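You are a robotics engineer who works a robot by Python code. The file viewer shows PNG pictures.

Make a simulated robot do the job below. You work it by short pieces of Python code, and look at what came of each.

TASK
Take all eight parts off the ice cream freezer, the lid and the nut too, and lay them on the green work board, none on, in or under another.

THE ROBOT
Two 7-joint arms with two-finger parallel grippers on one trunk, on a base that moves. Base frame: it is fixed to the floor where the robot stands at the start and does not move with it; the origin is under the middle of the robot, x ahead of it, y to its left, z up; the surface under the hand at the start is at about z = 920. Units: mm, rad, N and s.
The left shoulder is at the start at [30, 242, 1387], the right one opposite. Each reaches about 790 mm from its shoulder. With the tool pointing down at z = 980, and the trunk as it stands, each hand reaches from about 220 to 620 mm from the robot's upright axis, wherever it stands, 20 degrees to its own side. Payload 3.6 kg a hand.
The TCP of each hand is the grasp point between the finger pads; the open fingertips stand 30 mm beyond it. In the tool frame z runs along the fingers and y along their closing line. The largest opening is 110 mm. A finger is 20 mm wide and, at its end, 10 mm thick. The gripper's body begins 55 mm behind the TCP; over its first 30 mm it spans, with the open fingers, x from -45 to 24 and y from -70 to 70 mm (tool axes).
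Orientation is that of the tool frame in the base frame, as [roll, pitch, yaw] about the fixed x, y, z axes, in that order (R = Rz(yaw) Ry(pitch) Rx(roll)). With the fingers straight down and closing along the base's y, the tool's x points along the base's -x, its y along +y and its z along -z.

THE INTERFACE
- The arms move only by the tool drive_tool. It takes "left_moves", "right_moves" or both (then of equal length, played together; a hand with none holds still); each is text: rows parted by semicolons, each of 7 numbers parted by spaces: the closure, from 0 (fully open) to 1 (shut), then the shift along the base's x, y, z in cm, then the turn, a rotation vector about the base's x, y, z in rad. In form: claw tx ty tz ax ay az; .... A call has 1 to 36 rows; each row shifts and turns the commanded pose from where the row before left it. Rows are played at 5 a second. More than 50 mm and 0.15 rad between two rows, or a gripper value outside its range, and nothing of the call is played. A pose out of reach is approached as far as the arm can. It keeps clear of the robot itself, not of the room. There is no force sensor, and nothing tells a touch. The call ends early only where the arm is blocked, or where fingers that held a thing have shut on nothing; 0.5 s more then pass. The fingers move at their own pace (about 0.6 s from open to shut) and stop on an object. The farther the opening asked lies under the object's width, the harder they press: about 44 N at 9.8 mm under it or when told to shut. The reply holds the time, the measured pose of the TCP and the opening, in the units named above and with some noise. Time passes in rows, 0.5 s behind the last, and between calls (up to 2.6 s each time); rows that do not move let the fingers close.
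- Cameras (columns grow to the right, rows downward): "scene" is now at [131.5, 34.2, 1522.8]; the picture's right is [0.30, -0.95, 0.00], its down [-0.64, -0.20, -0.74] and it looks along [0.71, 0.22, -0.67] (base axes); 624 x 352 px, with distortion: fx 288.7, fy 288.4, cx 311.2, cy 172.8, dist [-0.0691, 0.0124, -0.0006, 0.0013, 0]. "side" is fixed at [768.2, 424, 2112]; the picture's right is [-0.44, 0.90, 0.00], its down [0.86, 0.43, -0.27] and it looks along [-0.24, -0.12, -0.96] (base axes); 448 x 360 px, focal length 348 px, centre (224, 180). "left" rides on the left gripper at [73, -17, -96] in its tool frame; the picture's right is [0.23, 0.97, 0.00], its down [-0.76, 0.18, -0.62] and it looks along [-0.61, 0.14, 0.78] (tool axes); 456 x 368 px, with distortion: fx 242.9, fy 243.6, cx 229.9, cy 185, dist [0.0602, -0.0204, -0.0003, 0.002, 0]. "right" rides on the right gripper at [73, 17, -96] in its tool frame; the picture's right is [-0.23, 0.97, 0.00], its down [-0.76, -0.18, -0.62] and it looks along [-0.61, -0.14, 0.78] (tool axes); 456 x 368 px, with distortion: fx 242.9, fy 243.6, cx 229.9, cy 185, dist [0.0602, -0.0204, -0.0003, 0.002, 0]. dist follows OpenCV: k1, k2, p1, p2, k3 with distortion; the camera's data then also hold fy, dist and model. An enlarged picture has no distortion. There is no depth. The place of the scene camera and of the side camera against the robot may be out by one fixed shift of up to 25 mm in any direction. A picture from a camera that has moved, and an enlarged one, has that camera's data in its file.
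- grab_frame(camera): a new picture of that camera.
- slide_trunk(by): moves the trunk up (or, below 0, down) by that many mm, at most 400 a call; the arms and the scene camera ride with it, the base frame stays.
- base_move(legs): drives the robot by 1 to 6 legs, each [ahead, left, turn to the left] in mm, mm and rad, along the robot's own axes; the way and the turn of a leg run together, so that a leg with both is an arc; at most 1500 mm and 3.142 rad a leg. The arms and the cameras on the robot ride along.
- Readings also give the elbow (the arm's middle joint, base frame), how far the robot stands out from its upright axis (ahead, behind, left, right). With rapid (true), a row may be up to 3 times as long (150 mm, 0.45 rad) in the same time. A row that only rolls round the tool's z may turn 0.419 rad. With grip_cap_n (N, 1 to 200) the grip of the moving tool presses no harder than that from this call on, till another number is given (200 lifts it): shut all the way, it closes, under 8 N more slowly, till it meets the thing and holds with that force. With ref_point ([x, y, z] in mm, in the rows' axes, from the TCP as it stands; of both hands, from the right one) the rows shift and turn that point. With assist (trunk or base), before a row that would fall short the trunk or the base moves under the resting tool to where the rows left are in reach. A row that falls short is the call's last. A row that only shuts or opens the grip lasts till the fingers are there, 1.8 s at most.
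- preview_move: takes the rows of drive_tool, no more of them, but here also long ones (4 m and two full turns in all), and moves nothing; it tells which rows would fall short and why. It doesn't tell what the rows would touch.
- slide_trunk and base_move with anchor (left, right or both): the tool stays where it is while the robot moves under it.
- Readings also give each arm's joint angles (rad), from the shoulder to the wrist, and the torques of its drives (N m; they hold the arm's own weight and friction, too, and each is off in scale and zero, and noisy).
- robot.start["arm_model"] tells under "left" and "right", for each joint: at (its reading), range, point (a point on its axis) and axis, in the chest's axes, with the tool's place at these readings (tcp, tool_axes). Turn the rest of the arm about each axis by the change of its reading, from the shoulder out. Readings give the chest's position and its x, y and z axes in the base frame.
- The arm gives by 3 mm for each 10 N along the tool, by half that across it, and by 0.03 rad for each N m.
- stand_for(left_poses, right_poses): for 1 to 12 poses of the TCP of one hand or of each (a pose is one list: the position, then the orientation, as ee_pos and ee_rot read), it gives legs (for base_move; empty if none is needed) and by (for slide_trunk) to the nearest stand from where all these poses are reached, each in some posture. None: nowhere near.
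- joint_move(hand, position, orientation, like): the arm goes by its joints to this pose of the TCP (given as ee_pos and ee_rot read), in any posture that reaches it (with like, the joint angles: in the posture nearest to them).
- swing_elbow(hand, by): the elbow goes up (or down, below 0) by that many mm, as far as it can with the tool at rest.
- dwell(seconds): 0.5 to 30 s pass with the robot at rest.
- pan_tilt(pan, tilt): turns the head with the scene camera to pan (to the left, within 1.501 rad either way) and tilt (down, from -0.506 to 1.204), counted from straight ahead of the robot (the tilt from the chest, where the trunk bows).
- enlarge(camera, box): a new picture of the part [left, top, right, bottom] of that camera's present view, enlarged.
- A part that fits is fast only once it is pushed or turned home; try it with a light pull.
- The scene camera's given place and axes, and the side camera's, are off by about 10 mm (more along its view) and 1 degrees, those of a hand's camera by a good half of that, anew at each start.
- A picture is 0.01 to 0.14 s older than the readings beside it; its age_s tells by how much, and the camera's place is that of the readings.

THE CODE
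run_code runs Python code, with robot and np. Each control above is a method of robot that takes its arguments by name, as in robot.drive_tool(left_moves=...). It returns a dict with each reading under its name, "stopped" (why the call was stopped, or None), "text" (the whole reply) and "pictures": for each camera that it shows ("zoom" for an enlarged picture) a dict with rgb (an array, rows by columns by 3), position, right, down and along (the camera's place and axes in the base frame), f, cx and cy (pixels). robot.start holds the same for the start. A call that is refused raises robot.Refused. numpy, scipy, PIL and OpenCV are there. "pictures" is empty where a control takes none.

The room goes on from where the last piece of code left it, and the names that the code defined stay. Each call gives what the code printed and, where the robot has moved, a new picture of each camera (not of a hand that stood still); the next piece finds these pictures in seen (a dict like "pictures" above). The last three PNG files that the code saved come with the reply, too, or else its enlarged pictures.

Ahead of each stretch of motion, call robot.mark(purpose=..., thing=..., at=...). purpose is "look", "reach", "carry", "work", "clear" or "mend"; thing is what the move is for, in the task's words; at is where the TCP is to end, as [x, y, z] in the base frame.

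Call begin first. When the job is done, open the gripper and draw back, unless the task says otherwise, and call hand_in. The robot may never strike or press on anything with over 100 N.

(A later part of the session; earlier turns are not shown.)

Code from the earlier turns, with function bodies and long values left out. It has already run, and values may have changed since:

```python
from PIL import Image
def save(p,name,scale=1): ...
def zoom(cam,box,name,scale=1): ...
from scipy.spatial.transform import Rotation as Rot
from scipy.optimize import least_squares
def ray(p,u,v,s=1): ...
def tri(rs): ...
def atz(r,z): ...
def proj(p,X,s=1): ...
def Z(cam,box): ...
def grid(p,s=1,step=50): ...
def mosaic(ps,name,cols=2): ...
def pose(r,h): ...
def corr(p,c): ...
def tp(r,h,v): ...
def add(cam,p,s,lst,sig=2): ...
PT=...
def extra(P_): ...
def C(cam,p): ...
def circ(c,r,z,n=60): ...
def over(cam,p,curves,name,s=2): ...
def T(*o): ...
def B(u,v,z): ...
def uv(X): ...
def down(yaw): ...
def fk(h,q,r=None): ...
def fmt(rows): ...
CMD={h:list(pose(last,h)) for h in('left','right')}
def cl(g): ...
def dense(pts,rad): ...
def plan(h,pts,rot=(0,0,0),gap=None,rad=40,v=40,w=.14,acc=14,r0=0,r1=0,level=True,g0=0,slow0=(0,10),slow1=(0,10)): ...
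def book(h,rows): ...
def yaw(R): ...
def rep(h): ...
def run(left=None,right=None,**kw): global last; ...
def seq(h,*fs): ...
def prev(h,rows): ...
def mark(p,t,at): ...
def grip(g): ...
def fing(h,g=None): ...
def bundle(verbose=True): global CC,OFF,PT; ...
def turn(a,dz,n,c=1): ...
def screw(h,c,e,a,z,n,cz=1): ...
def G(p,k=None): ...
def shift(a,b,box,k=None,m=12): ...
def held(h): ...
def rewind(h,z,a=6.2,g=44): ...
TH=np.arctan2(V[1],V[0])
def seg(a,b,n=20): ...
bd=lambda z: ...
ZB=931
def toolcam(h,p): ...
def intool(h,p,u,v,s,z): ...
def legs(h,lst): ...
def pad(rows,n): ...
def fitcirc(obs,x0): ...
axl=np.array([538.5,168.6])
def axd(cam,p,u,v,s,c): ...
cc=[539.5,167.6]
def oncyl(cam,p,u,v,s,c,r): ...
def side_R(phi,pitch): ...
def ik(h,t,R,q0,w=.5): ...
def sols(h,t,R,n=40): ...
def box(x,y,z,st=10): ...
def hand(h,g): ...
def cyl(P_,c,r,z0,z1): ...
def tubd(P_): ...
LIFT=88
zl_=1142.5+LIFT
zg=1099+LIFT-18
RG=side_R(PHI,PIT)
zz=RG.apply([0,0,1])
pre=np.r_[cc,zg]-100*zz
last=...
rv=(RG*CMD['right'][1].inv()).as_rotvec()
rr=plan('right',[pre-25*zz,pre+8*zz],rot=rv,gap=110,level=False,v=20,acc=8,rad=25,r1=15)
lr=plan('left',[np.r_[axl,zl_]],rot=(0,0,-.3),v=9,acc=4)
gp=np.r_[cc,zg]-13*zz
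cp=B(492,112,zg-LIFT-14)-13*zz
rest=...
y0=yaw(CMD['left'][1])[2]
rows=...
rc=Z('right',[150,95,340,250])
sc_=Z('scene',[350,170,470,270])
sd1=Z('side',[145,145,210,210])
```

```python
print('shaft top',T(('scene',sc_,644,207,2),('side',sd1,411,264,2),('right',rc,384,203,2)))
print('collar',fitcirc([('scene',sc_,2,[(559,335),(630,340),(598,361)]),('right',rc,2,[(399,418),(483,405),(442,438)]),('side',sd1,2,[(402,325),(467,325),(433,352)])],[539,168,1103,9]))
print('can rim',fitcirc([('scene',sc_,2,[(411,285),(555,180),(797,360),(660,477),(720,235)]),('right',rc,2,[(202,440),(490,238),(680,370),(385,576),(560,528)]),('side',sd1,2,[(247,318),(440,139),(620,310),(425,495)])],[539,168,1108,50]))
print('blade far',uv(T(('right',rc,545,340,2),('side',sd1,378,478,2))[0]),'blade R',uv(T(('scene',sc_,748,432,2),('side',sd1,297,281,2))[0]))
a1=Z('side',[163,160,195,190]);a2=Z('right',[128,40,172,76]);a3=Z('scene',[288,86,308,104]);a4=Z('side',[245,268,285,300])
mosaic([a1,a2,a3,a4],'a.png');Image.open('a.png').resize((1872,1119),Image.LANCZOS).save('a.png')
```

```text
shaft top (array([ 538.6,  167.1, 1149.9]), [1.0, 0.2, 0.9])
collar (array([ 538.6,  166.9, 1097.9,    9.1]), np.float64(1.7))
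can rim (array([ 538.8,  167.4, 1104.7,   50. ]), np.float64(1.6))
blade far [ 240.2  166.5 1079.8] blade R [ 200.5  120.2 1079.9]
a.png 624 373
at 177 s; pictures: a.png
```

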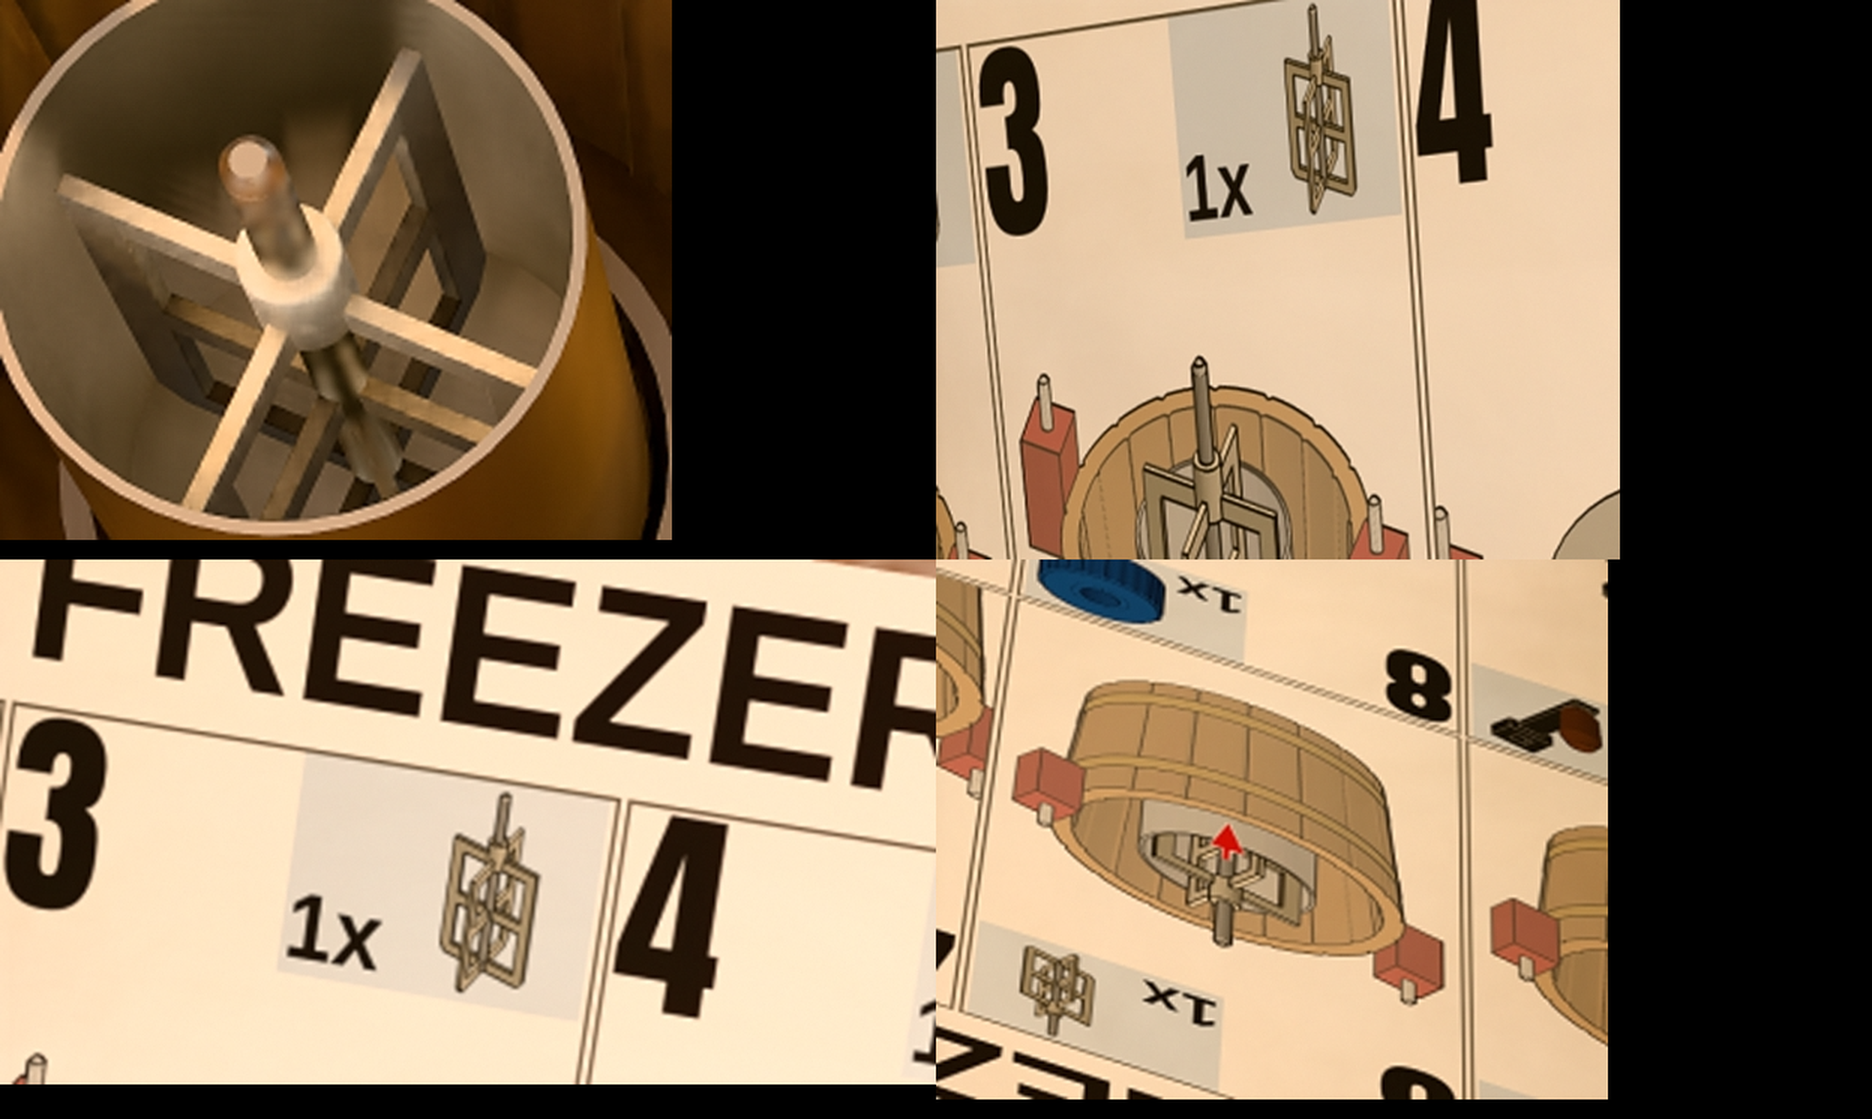

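```python
mark('clear','lid',CMD['left'][0]+[0,0,60]);run(left=[[cl(70),0,0,4,0,0,0]]+grip(70))
sh=np.array([538.7,166.8]);RD=side_R(.5,.36);zd=RD.apply([0,0,1]);gp=np.r_[sh,1132]-13*zd
print('tub clearance',tubd(gp+RD.apply(hand('right',45))))
rv=(RD*CMD['right'][1].inv()).as_rotvec()
rr=plan('right',[gp-40*zd,gp],rot=rv,gap=45,level=False,v=18,acc=8,rad=20,r1=20)
DP=B(85,300,0)[:2]
chk=seq('right',lambda:rr,lambda:legs('right',[(gp+[0,0,100],0),(gp+[0,0,200],0),(np.r_[B(200,290,0)[:2],1332]-13*zd,0),(np.r_[DP,1320]-13*zd,.1),(np.r_[DP,1112]-13*zd,0),(np.r_[DP,1112]-90*zd,0)]))
if prev('right',chk):
    mark('reach','dasher',gp);run(right=rr+grip(0))
    if 6<last['right_finger_gap']<12:
        mark('carry','dasher',np.r_[DP,1116]-13*zd)
        run(right=plan('right',[gp+[0,0,16]],level=False,v=6))
rc=Z('right',[100,60,380,280]);sc_=Z('scene',[350,160,480,270]);sd1=Z('side',[145,145,210,210])
cur=[circ([538.8,167.4],50,1104.7)]
over('right',rc,cur,'a.png',1.5);over('scene',sc_,cur,'b.png',1.5);over('side',sd1,cur,'c.png',1.5)
```

```text
rows 2 stopped None []
left pos [515.3 631.7 980.3] cmd [514.6 630.7 978.5] rpy [-0.003 -0.001  0.263] cmd [ 0.    -0.     0.263] gap 70.1 
  q [1.281, 0.696, -1.791, 0.857, 2.025, -1.288, 0.611] tq [16.43, 3.42, 4.39, -0.25, -0.01, 0.03, -0.08] elbow [256.2, 600.3, 1303.1] chest [73.7, 137.6, 1388.8]
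tub clearance 13.89611349702409
13 every row is in reach
rows 8 stopped None []
right pos [ 530.1  161.1 1138.3] cmd [ 529.1  159.3 1136.6] rpy [-0.008  1.209 -2.485] cmd [-0.     1.211 -2.478] gap 8.8 
  q [0.998, 0.709, -1.555, 2.121, 0.108, -1.124, -1.428] tq [13.42, 3.01, 8.46, 3.07, -0.9, -0.29, 0.06] elbow [375.2, -238.3, 1242.7] chest [73.5, 137.4, 1388.8]
rows 3 stopped None []
right pos [ 527.7  159.6 1153.6] cmd [ 529.1  159.3 1152.6] rpy [-0.01   1.209 -2.486] cmd [-0.     1.211 -2.478] gap 8.8 
  q [1.026, 0.721, -1.541, 2.157, 0.166, -1.152, -1.442] tq [12.74, 2.88, 8.32, 2.65, -1.08, -0.18, 0.08] elbow [379.2, -238.5, 1248.7] chest [73.5, 137.5, 1388.8]
at 181 s; pictures: scene, right, left, side, a.png, b.png, c.png
```

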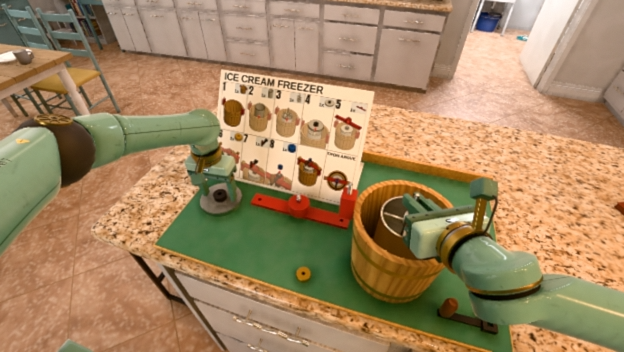

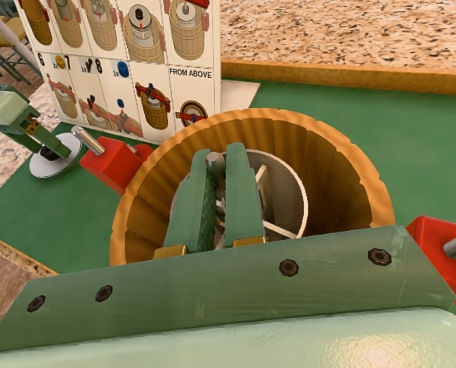

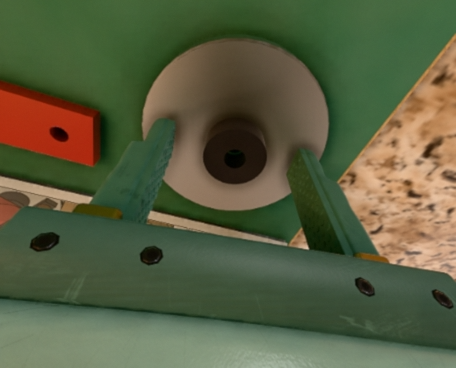

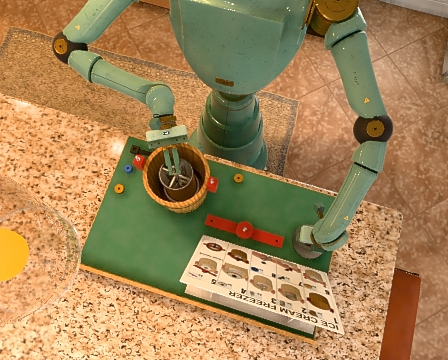

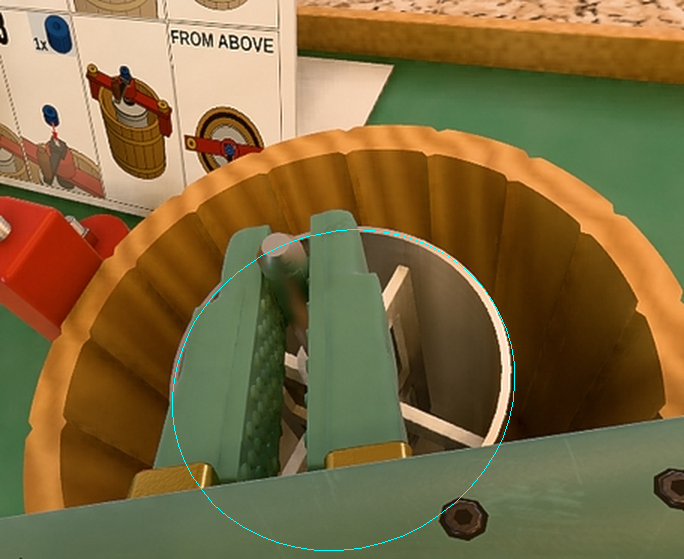

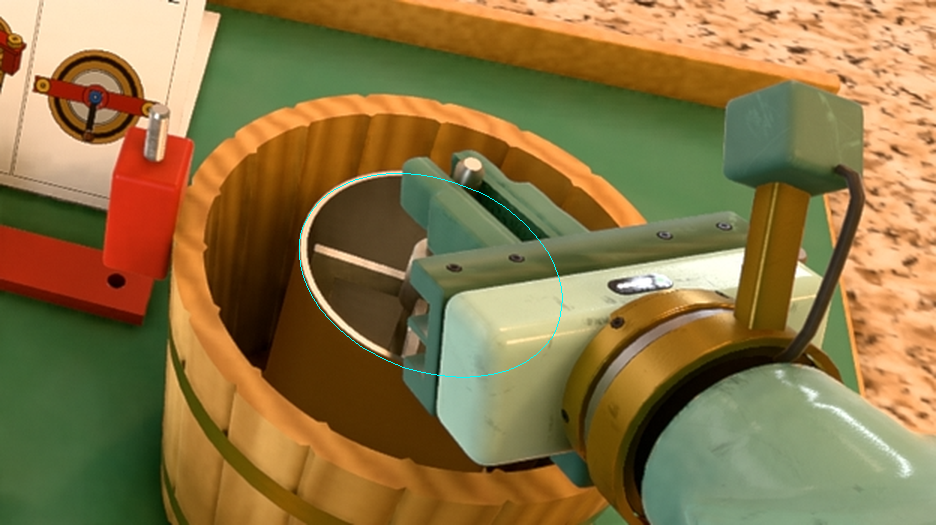

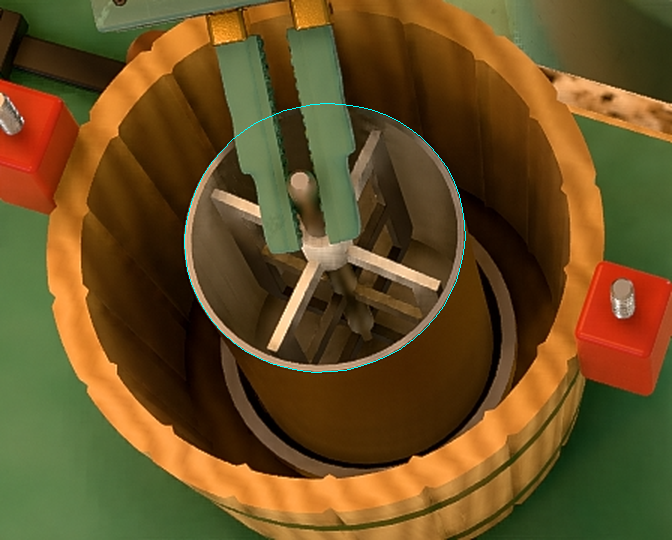

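```python
rr=plan('right',[gp+[0,0,188]],level=False,v=20,acc=8)
if prev('right',rr): run(right=rr)
sc_=Z('scene',[340,80,500,260]);sd1=Z('side',[135,125,210,200])
t_,R_=pose(last,'right');c_=t_+R_.apply([0,0,13]);dz_=c_[2]-1133.5
cur=[circ([538.8,167.4],50,1104.7),circ(c_,43,1080+dz_),circ(c_,43,946+dz_)]
over('scene',sc_,cur,'a.png',2.6);over('side',sd1,cur,'b.png',2)
```

```text
11 every row is in reach
rows 11 stopped None []
right pos [ 529.   160.  1324.4] cmd [ 529.1  159.3 1324.6] rpy [-1.000e-03  1.211e+00 -2.483e+00] cmd [-0.     1.211 -2.478] gap 8.8 
  q [1.4, 0.724, -1.344, 2.328, 0.829, -1.422, -1.51] tq [13.82, 1.19, 9.17, 0.39, -1.21, -0.01, 0.08] elbow [411.7, -237.3, 1341.5] chest [73.4, 137.4, 1388.8]
at 184 s; pictures: scene, right, side, a.png, b.png
```

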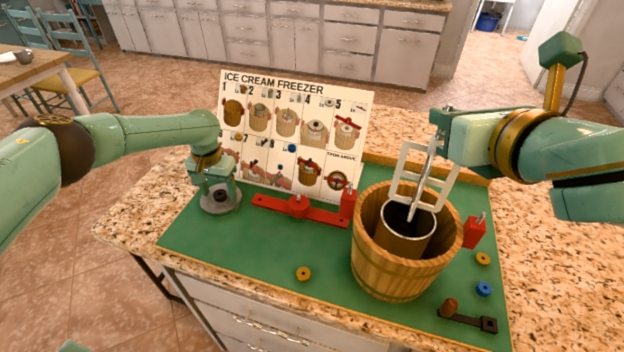

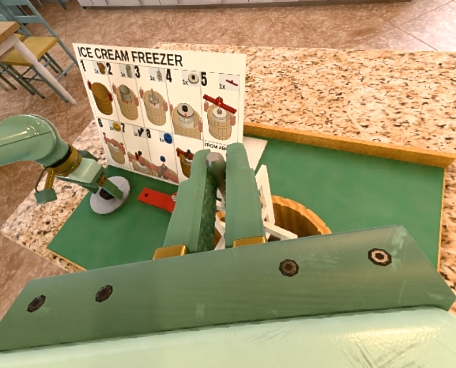

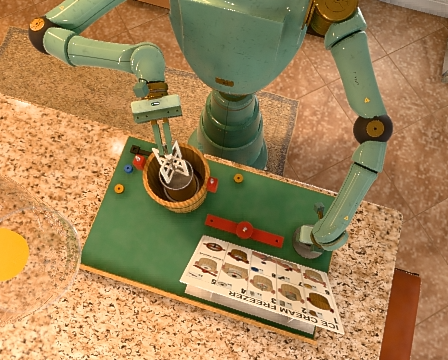

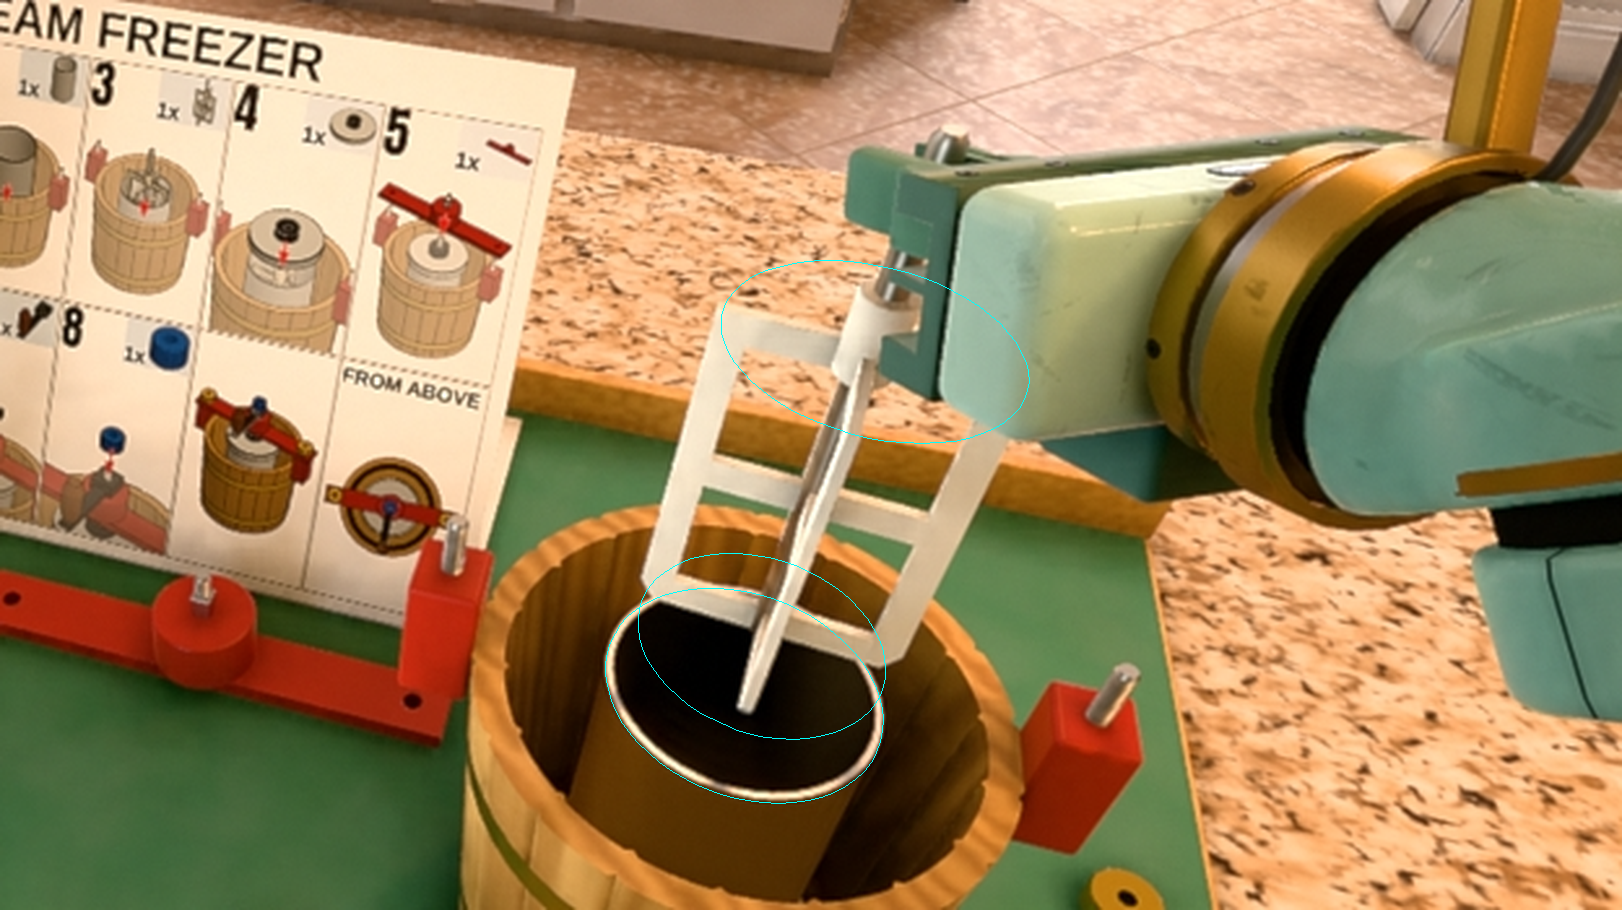

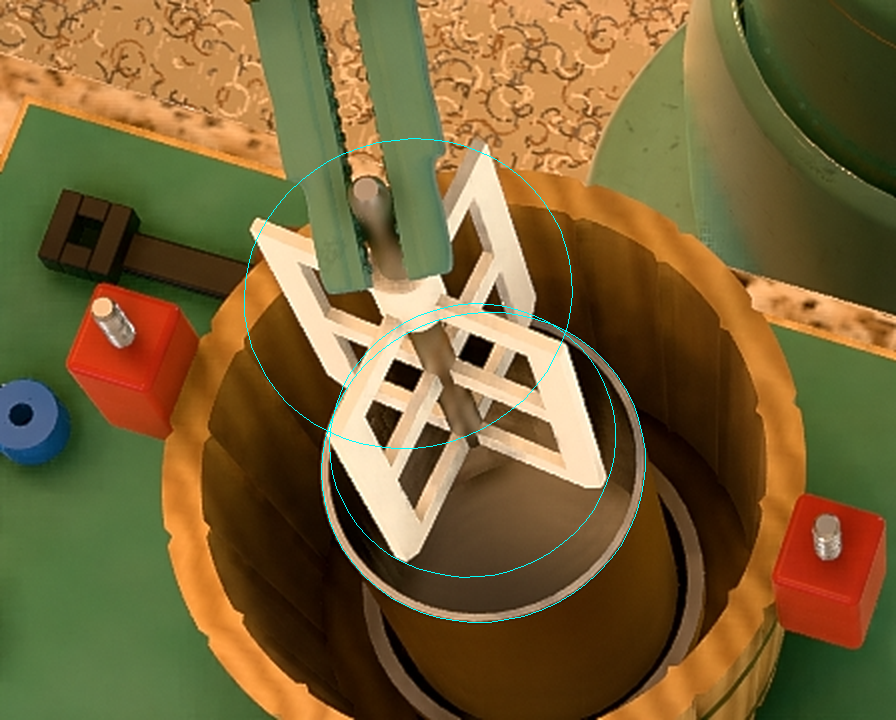

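```python
b1=axd('scene',sc_,768,631,2.6,c_);b2=T(('scene',sc_,655,597,2.6),('side',sd1,590,487,2));print(c_,b1,b2)
drop=CMD['right'][0][2]-b1[1];print('TCP cmd above foot',drop)
assert 180<drop<196
RP=Rot.from_euler('z',.1)*CMD['right'][1];zp=RP.apply([0,0,1]);e=-13*zp[:2]
pe=np.r_[DP+e,ZB+drop-.5];p=CMD['right'][0].copy()
way=[p+[0,0,22],np.r_[B(190,255,0)[:2]+e,1345],np.r_[pe[:2],1300],pe]
rr=plan('right',way,rot=(0,0,.1),level=False,rad=[20,55,55],v=34,acc=9,r1=150,slow1=(14,6))
pp=p.copy();cl_=[]
for r in rr:
    pp=pp+r[1:4];D=np.r_[circ(pp[:2]-e,44,pp[2]-drop),circ(pp[:2]-e,44,pp[2]-120),circ(pp[:2]-e,44,pp[2]-55)];cl_.append((round(tubd(D)),round(tubd(pp+RP.apply(hand('right',10))))))
print(cl_)
if min(min(c) for c in cl_)>15 and prev('right',rr): run(right=rr)
sc_=Z('scene',[420,130,560,260]);sd1=Z('side',[75,170,165,245]);save(sc_,'a.png',1.7);save(sd1,'b.png',2)
```

```text
[ 538.61503851  167.45662908 1319.82291389] (1.4, 1138.3) (array([ 537.1,  206.7, 1136.9]), [0.4, 0.4])
TCP cmd above foot 186.2795650325761
[(42, 166), (53, 175), (50, 174), (49, 168), (55, 168), (56, 168), (50, 165), (52, 162), (65, 160), (81, 149), (92, 128), (94, 104), (94, 82), (94, 67), (94, 55), (94, 50), (94, 49), (94, 48), (94, 48)]
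19 every row is in reach
rows 19 stopped None []
right pos [ 727.4   31.1 1118.1] cmd [ 729.4   29.8 1116.8] rpy [-1.000e-03  1.215e+00 -2.381e+00] cmd [-0.     1.211 -2.378] gap 8.8 
  q [1.192, 0.799, -1.585, 1.342, 0.89, 0.0, -2.676] tq [14.81, 3.98, 7.18, 0.64, 0.18, 0.54, 0.14] elbow [386.1, -256.8, 1288.7] chest [73.6, 139.5, 1387.1]
at 188 s; pictures: scene, right, side, a.png, b.png
```

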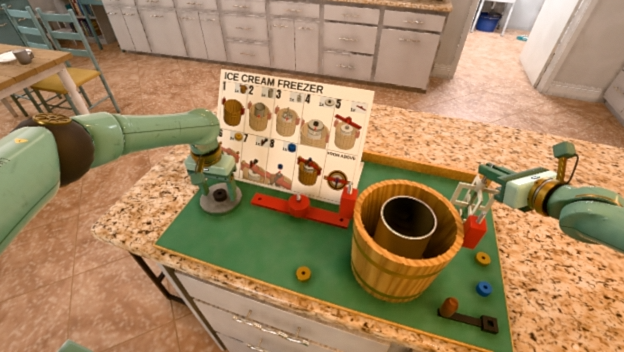

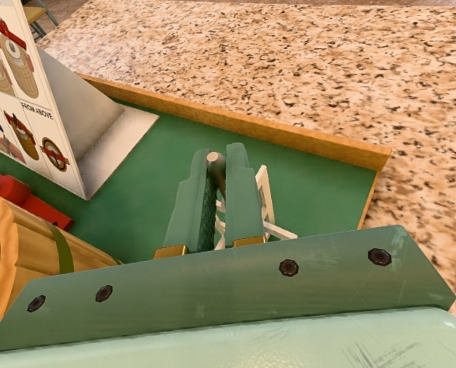

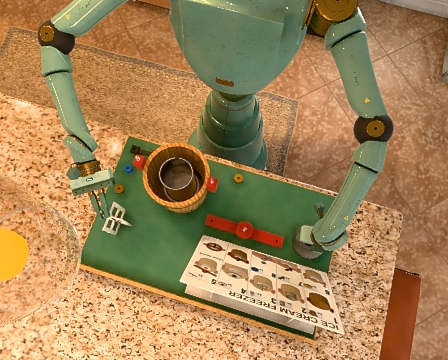

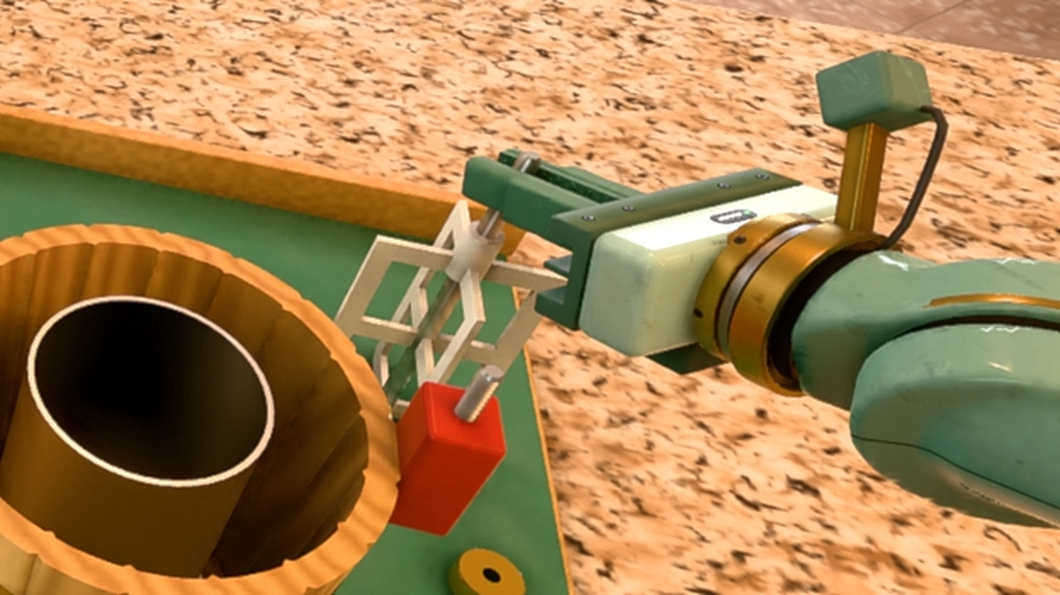

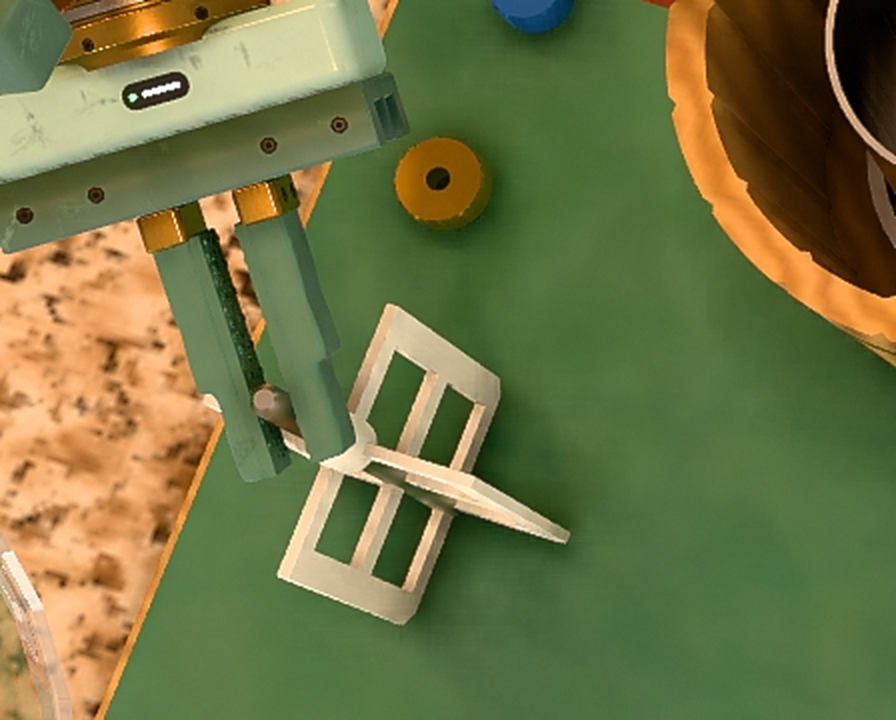

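```python
p=CMD['right'][0].copy();home=B(-30,90,1250)
rr=plan('right',[p-70*zp+[0,0,15],home],level=False,rad=45,v=24,acc=8,gap=60)
cc=np.array([538.8,167.4]);ccl=cc+[-.5,.9];pl=CMD['left'][0].copy();y0=yaw(CMD['left'][1])[2]
lr=plan('left',[pl+[0,0,140],B(470,135,1240),np.r_[ccl,1245],np.r_[ccl,1148]],rot=(0,0,TH-y0),gap=110,g0=40,rad=[70,70,40],v=45,r1=50,slow0=(15,12))
if prev('right',rr) and prev('left',lr):
    mark('clear','dasher',home);run(right=grip(60))
    n=max(len(rr),len(lr));mark('reach','can',[*ccl,1103]);run(left=pad(lr,n),right=pad(rr,n))
    lc=Z('left',[50,0,410,290]);sc_=Z('scene',[340,150,510,270])
    cur=[circ(cc,50,1104.7)]+fing('left')
    over('left',lc,cur,'a.png',2);over('scene',sc_,cur,'b.png',2)
```

```text
14 every row is in reach
20 every row is in reach
rows 1 stopped None []
right pos [ 728.6   30.4 1117.2] cmd [ 729.4   29.8 1116.8] rpy [-1.000e-03  1.207e+00 -2.378e+00] cmd [-0.     1.211 -2.378] gap 59.9 
  q [1.196, 0.798, -1.592, 1.34, 0.89, -0.002, -2.674] tq [16.67, 3.59, 8.79, 0.81, 0.04, 1.05, 0.08] elbow [385.3, -253.9, 1293.2] chest [73.8, 140.4, 1385.4]
rows 20 stopped None []
left pos [ 539.   168.1 1149.9] cmd [ 538.3  168.3 1148. ] rpy [ 0.001 -0.003  0.159] cmd [ 0.    -0.     0.164] gap 109.9 
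  q [1.672, -0.061, -1.864, 1.154, 2.231, -1.587, 1.634] tq [16.7, 1.16, 5.86, -1.26, -0.03, 0.15, -0.15] elbow [359.7, 387.5, 1404.6] chest [72.4, 138.7, 1389.9]
right pos [ 550.2 -108.3 1251.4] cmd [ 549.7 -109.5 1250. ] rpy [ 0.007  1.209 -2.383] cmd [-0.     1.211 -2.378] gap 59.9 
  q [1.239, 1.641, -1.485, 2.21, 1.389, -0.15, -3.03] tq [6.22, 5.37, 8.39, 0.49, 0.01, 1.1, 0.07] elbow [197.7, -400.9, 1388.0] chest [72.4, 138.7, 1389.9]
at 193 s; pictures: scene, right, left, side, a.png, b.png
```

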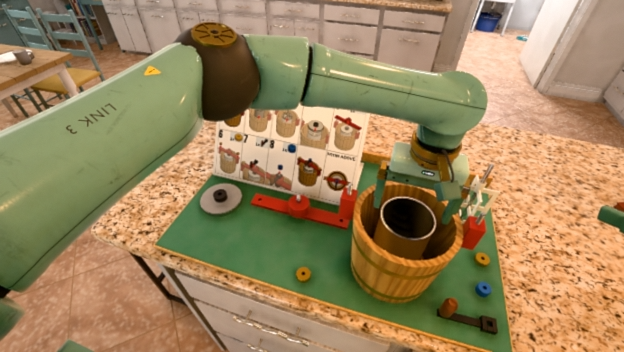

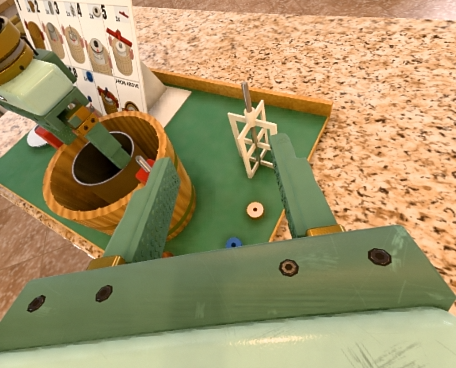

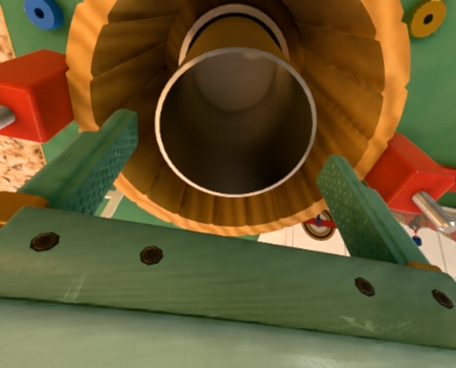

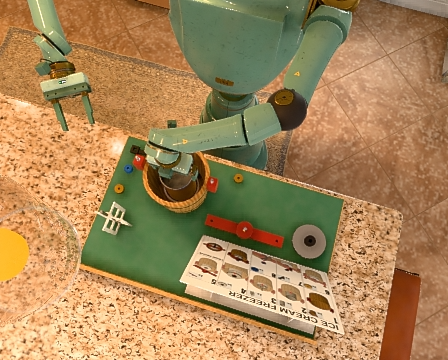

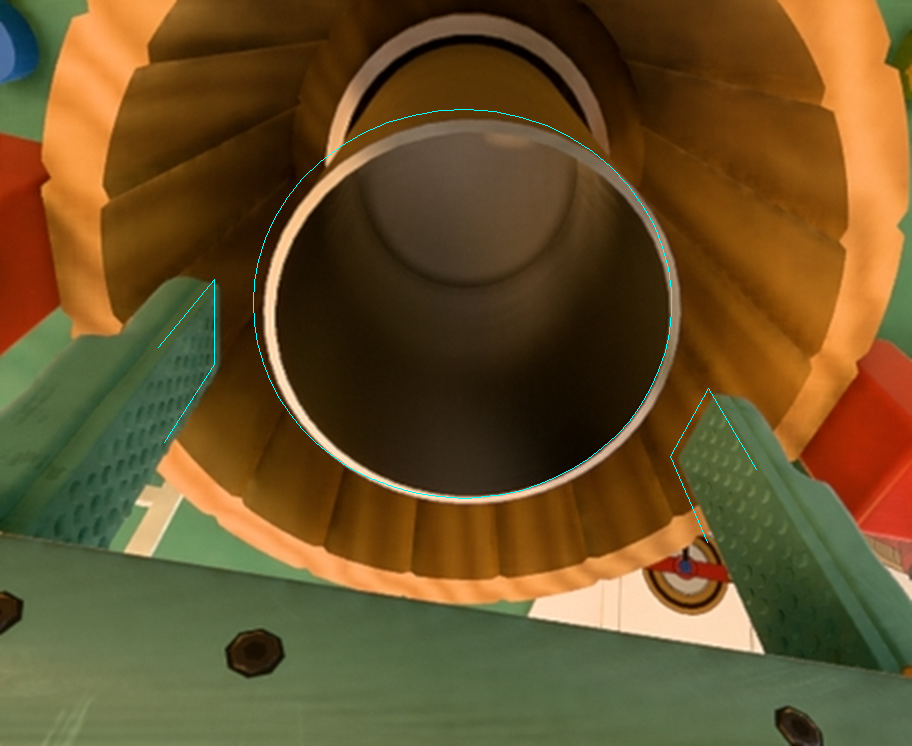

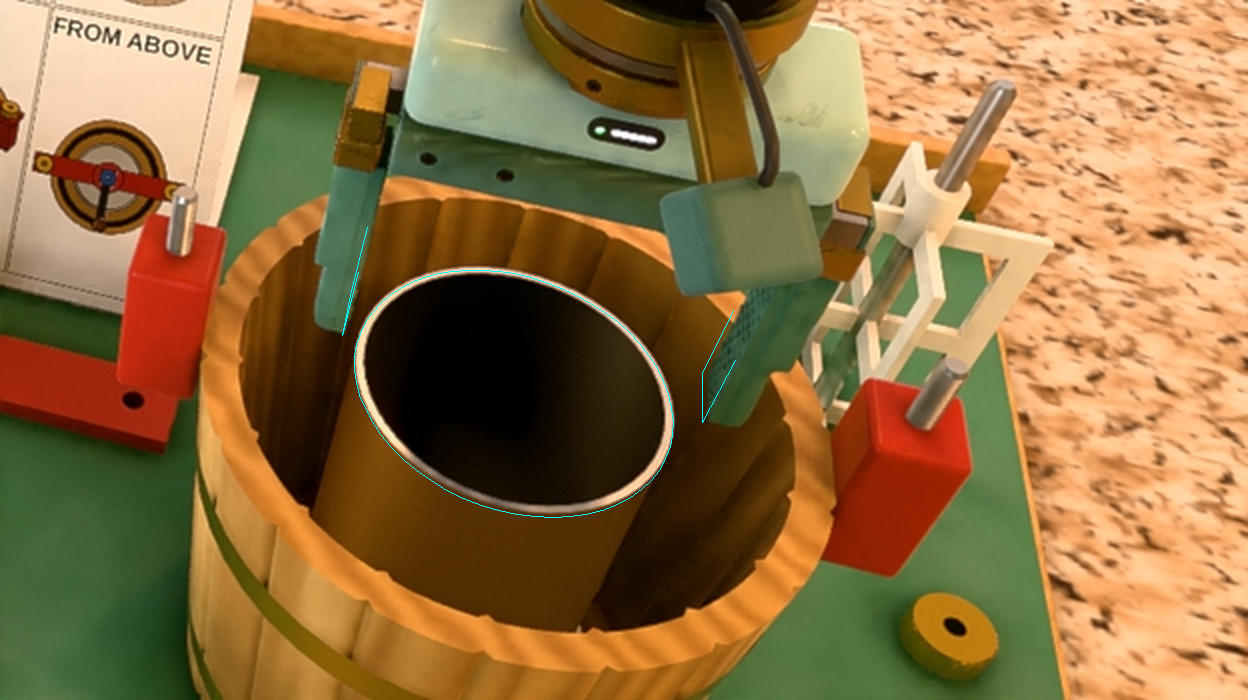

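```python
pts=np.array([intool('left',lc,u,v,2,45) for u,v in((263,310),(475,119),(681,308),(470,504))])
o=least_squares(lambda x:np.linalg.norm(pts[:,:2]-x[:2],axis=1)-x[2],[0,0,50]).x
a_,b_=intool('left',lc,215,284,2,30),intool('left',lc,715,393,2,30);print(o,a_,b_)
off=np.array([o[0],o[1]-(a_[1]+b_[1])/2,0])*.7;assert np.abs(off).max()<3
ccl=ccl+CMD['left'][1].apply(off)[:2]
run(left=plan('left',[np.r_[ccl,1138],np.r_[ccl,1102]],rad=5,v=13))
if abs(held('left'))<4.5:
    run(left=grip(0))
    if 95<last['left_finger_gap']<102:
        mark('carry','can',B(570,88,1088))
        lr=plan('left',[np.r_[ccl,1290]],v=24,acc=8,slow0=(18,8))
        if prev('left',lr): run(left=lr)
sc_=Z('scene',[330,60,530,270]);rc=Z('right',[0,0,200,240])
t_=pose(last,'left')[0];cur=[circ(t_,50,t_[2]+1),circ(t_,50,t_[2]-159)]
over('scene',sc_,cur,'a.png',2.4);over('right',rc,cur,'b.png',2)
```

```text
[-0.29483052  0.57366169 50.24988405] [  9.5 -56.2  30. ] [ 9.7 55.6 30. ]
rows 5 stopped None []
left pos [ 539.2  167.5 1104.4] cmd [ 538.4  168.9 1102. ] rpy [ 0.001 -0.003  0.159] cmd [ 0.    -0.     0.164] gap 109.9 
  q [1.58, -0.077, -1.888, 1.11, 2.14, -1.52, 1.599] tq [16.72, 0.25, 5.64, -0.55, 0.0, 0.18, -0.04] elbow [363.5, 381.6, 1372.3] chest [72.4, 138.5, 1389.9]
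rows 1 stopped None []
left pos [ 539.2  167.7 1104.6] cmd [ 538.4  168.9 1102. ] rpy [ 0.003 -0.001  0.159] cmd [ 0.    -0.     0.164] gap 99.4 
  q [1.58, -0.079, -1.888, 1.107, 2.142, -1.524, 1.597] tq [17.28, 0.17, 5.36, -0.73, -0.11, 0.2, -0.08] elbow [363.5, 381.6, 1372.3] chest [72.1, 138.6, 1389.9]
12 every row is in reach
rows 12 stopped None []
left pos [ 537.9  169.1 1291.6] cmd [ 538.4  168.9 1290. ] rpy [ 0.003 -0.001  0.158] cmd [ 0.    -0.     0.164] gap 99.4 
  q [1.916, -0.049, -1.752, 1.126, 2.534, -1.866, 1.714] tq [18.27, 3.61, 6.46, -2.53, -0.04, 0.18, -0.1] elbow [348.0, 390.1, 1481.6] chest [72.7, 138.5, 1389.8]
at 198 s; pictures: scene, left, side, a.png, b.png
```

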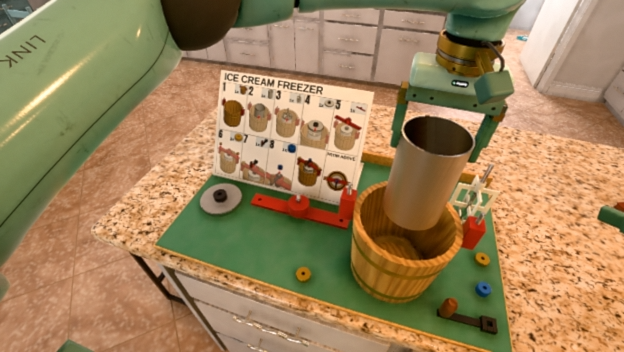

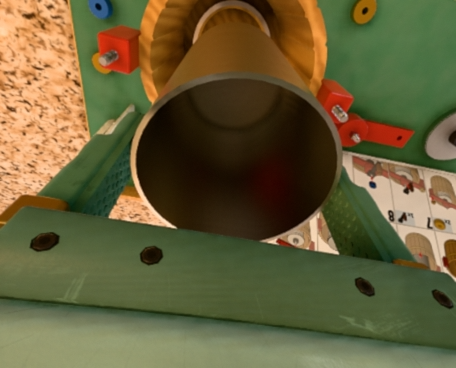

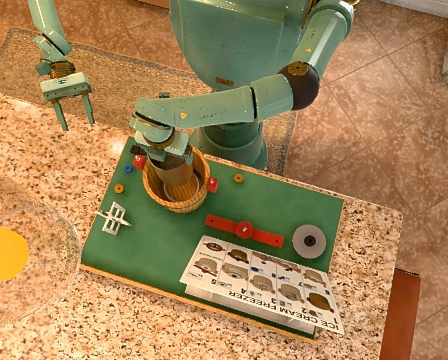

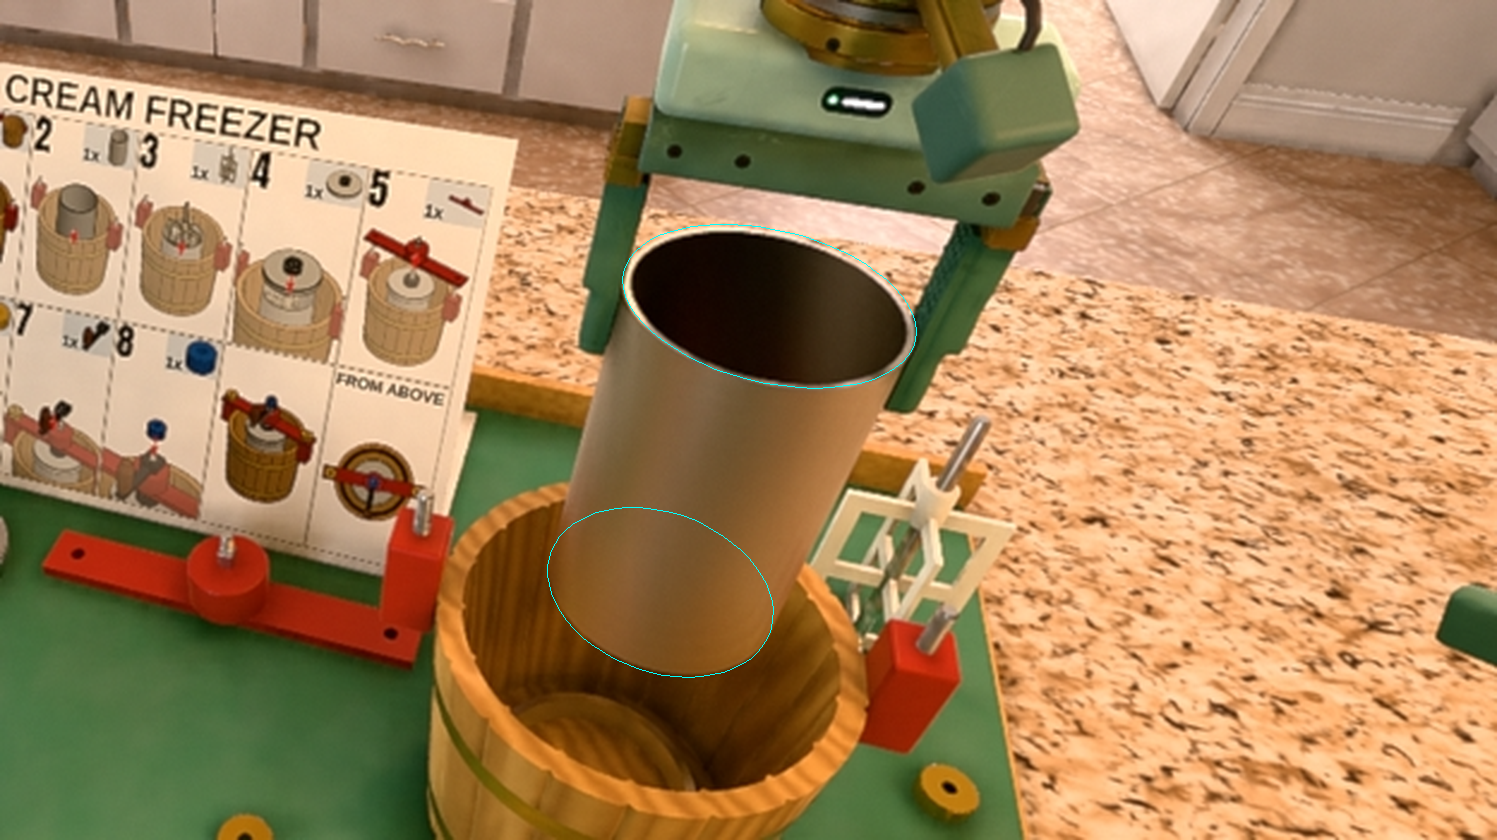

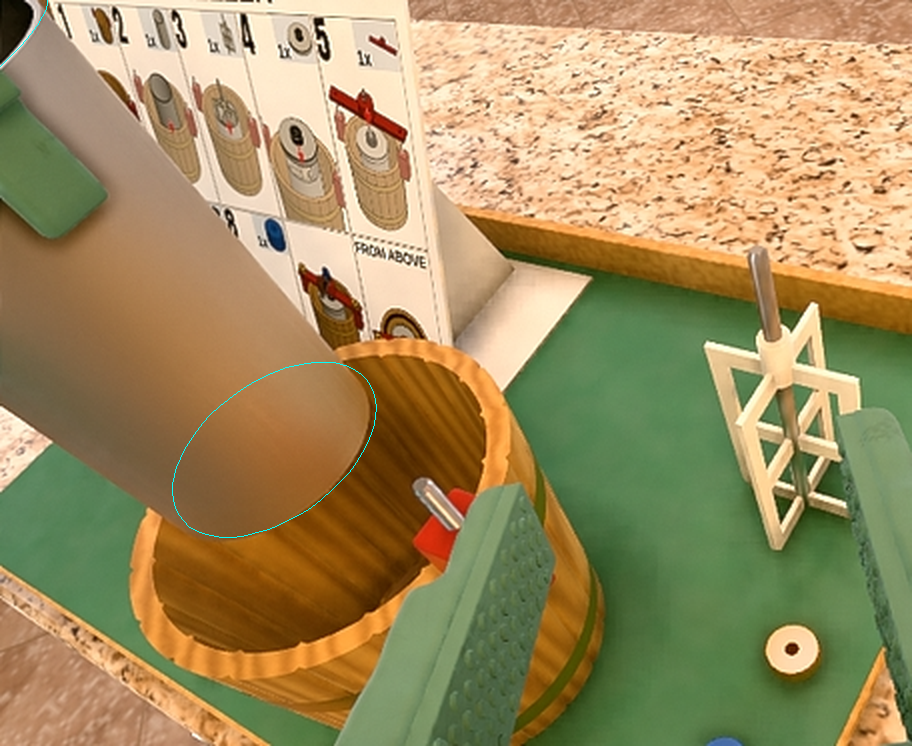

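```python
p=CMD['left'][0].copy()
lr=plan('left',[B(262,120,1350),B(430,100,1352),B(570,86,1270),B(570,86,1087.5)],rad=[30,60,55],v=36,acc=9,slow1=(14,6))
pp=p.copy();cl_=[]
for r in lr:
    pp=pp+r[1:4];D=np.concatenate([circ(pp,rr_,pp[2]-159) for rr_ in(10,20,30,40,50)]+[circ(pp,50,pp[2]-z) for z in(0,50,100)]);cl_.append(round(tubd(D)))
print(cl_)
if min(cl_)>20 and prev('left',lr): run(left=lr)
```

```text
[35, 41, 48, 39, 34, 34, 34, 33, 53, 70, 96, 124, 141, 145, 145, 145, 145, 145, 145, 145, 145]
21 every row is in reach
rows 21 stopped None []
left pos [ 449.3  481.  1091. ] cmd [ 448.   481.8 1087.5] rpy [ 0.002 -0.004  0.16 ] cmd [ 0.    -0.     0.164] gap 99.4 
  q [1.503, 0.902, -1.789, 1.777, 1.899, -1.543, 1.333] tq [14.45, 0.16, 6.76, 1.31, 0.25, 0.16, -0.07] elbow [219.5, 641.0, 1360.7] chest [72.2, 138.8, 1389.9]
at 203 s; pictures: scene, left, side
```

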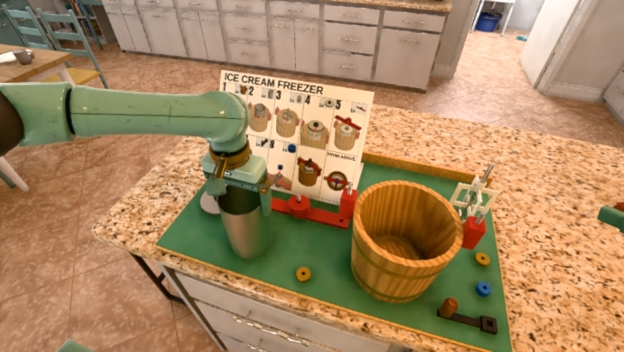

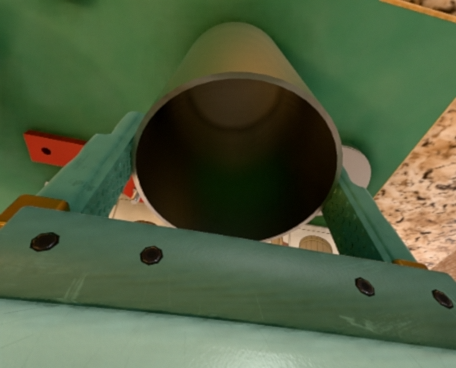

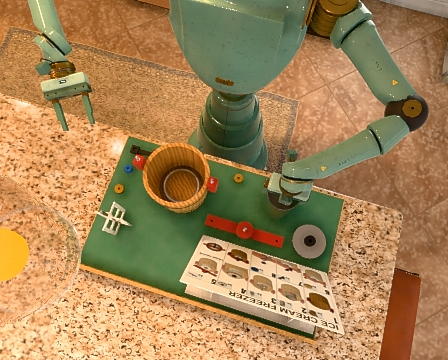

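```python
p=CMD['left'][0].copy();end=B(590,0,1300)
rows=seq('left',lambda:[[1,0,0,-1.2,0,0,0]],lambda:grip(110),lambda:plan('left',[p+[0,0,125],end],rad=55,v=36,acc=10,slow0=(35,14)))
if prev('left',rows):
    mark('clear','can',end);run(left=rows)
sc_=Z('scene',[140,130,540,352]);sd1=Z('side',[70,120,360,350])
cur=[circ(PT['nutL'],4,1157),circ(PT['nutR'],4,1157)]
over('scene',sc_,cur,'a.png',2.2);over('side',sd1,cur,'b.png',2.4)
```

```text
14 every row is in reach
rows 14 stopped None []
left pos [ 358.2  486.8 1302.1] cmd [ 359.9  487.5 1300. ] rpy [ 0.002 -0.004  0.158] cmd [ 0.    -0.     0.164] gap 109.9 
  q [2.079, 1.145, -1.77, 2.133, 2.55, -2.053, 1.655] tq [10.38, -2.83, 5.65, -1.61, 0.1, 0.02, -0.07] elbow [142.7, 672.6, 1451.8] chest [72.2, 138.8, 1389.8]
at 206 s; pictures: scene, left, side, a.png, b.png
```

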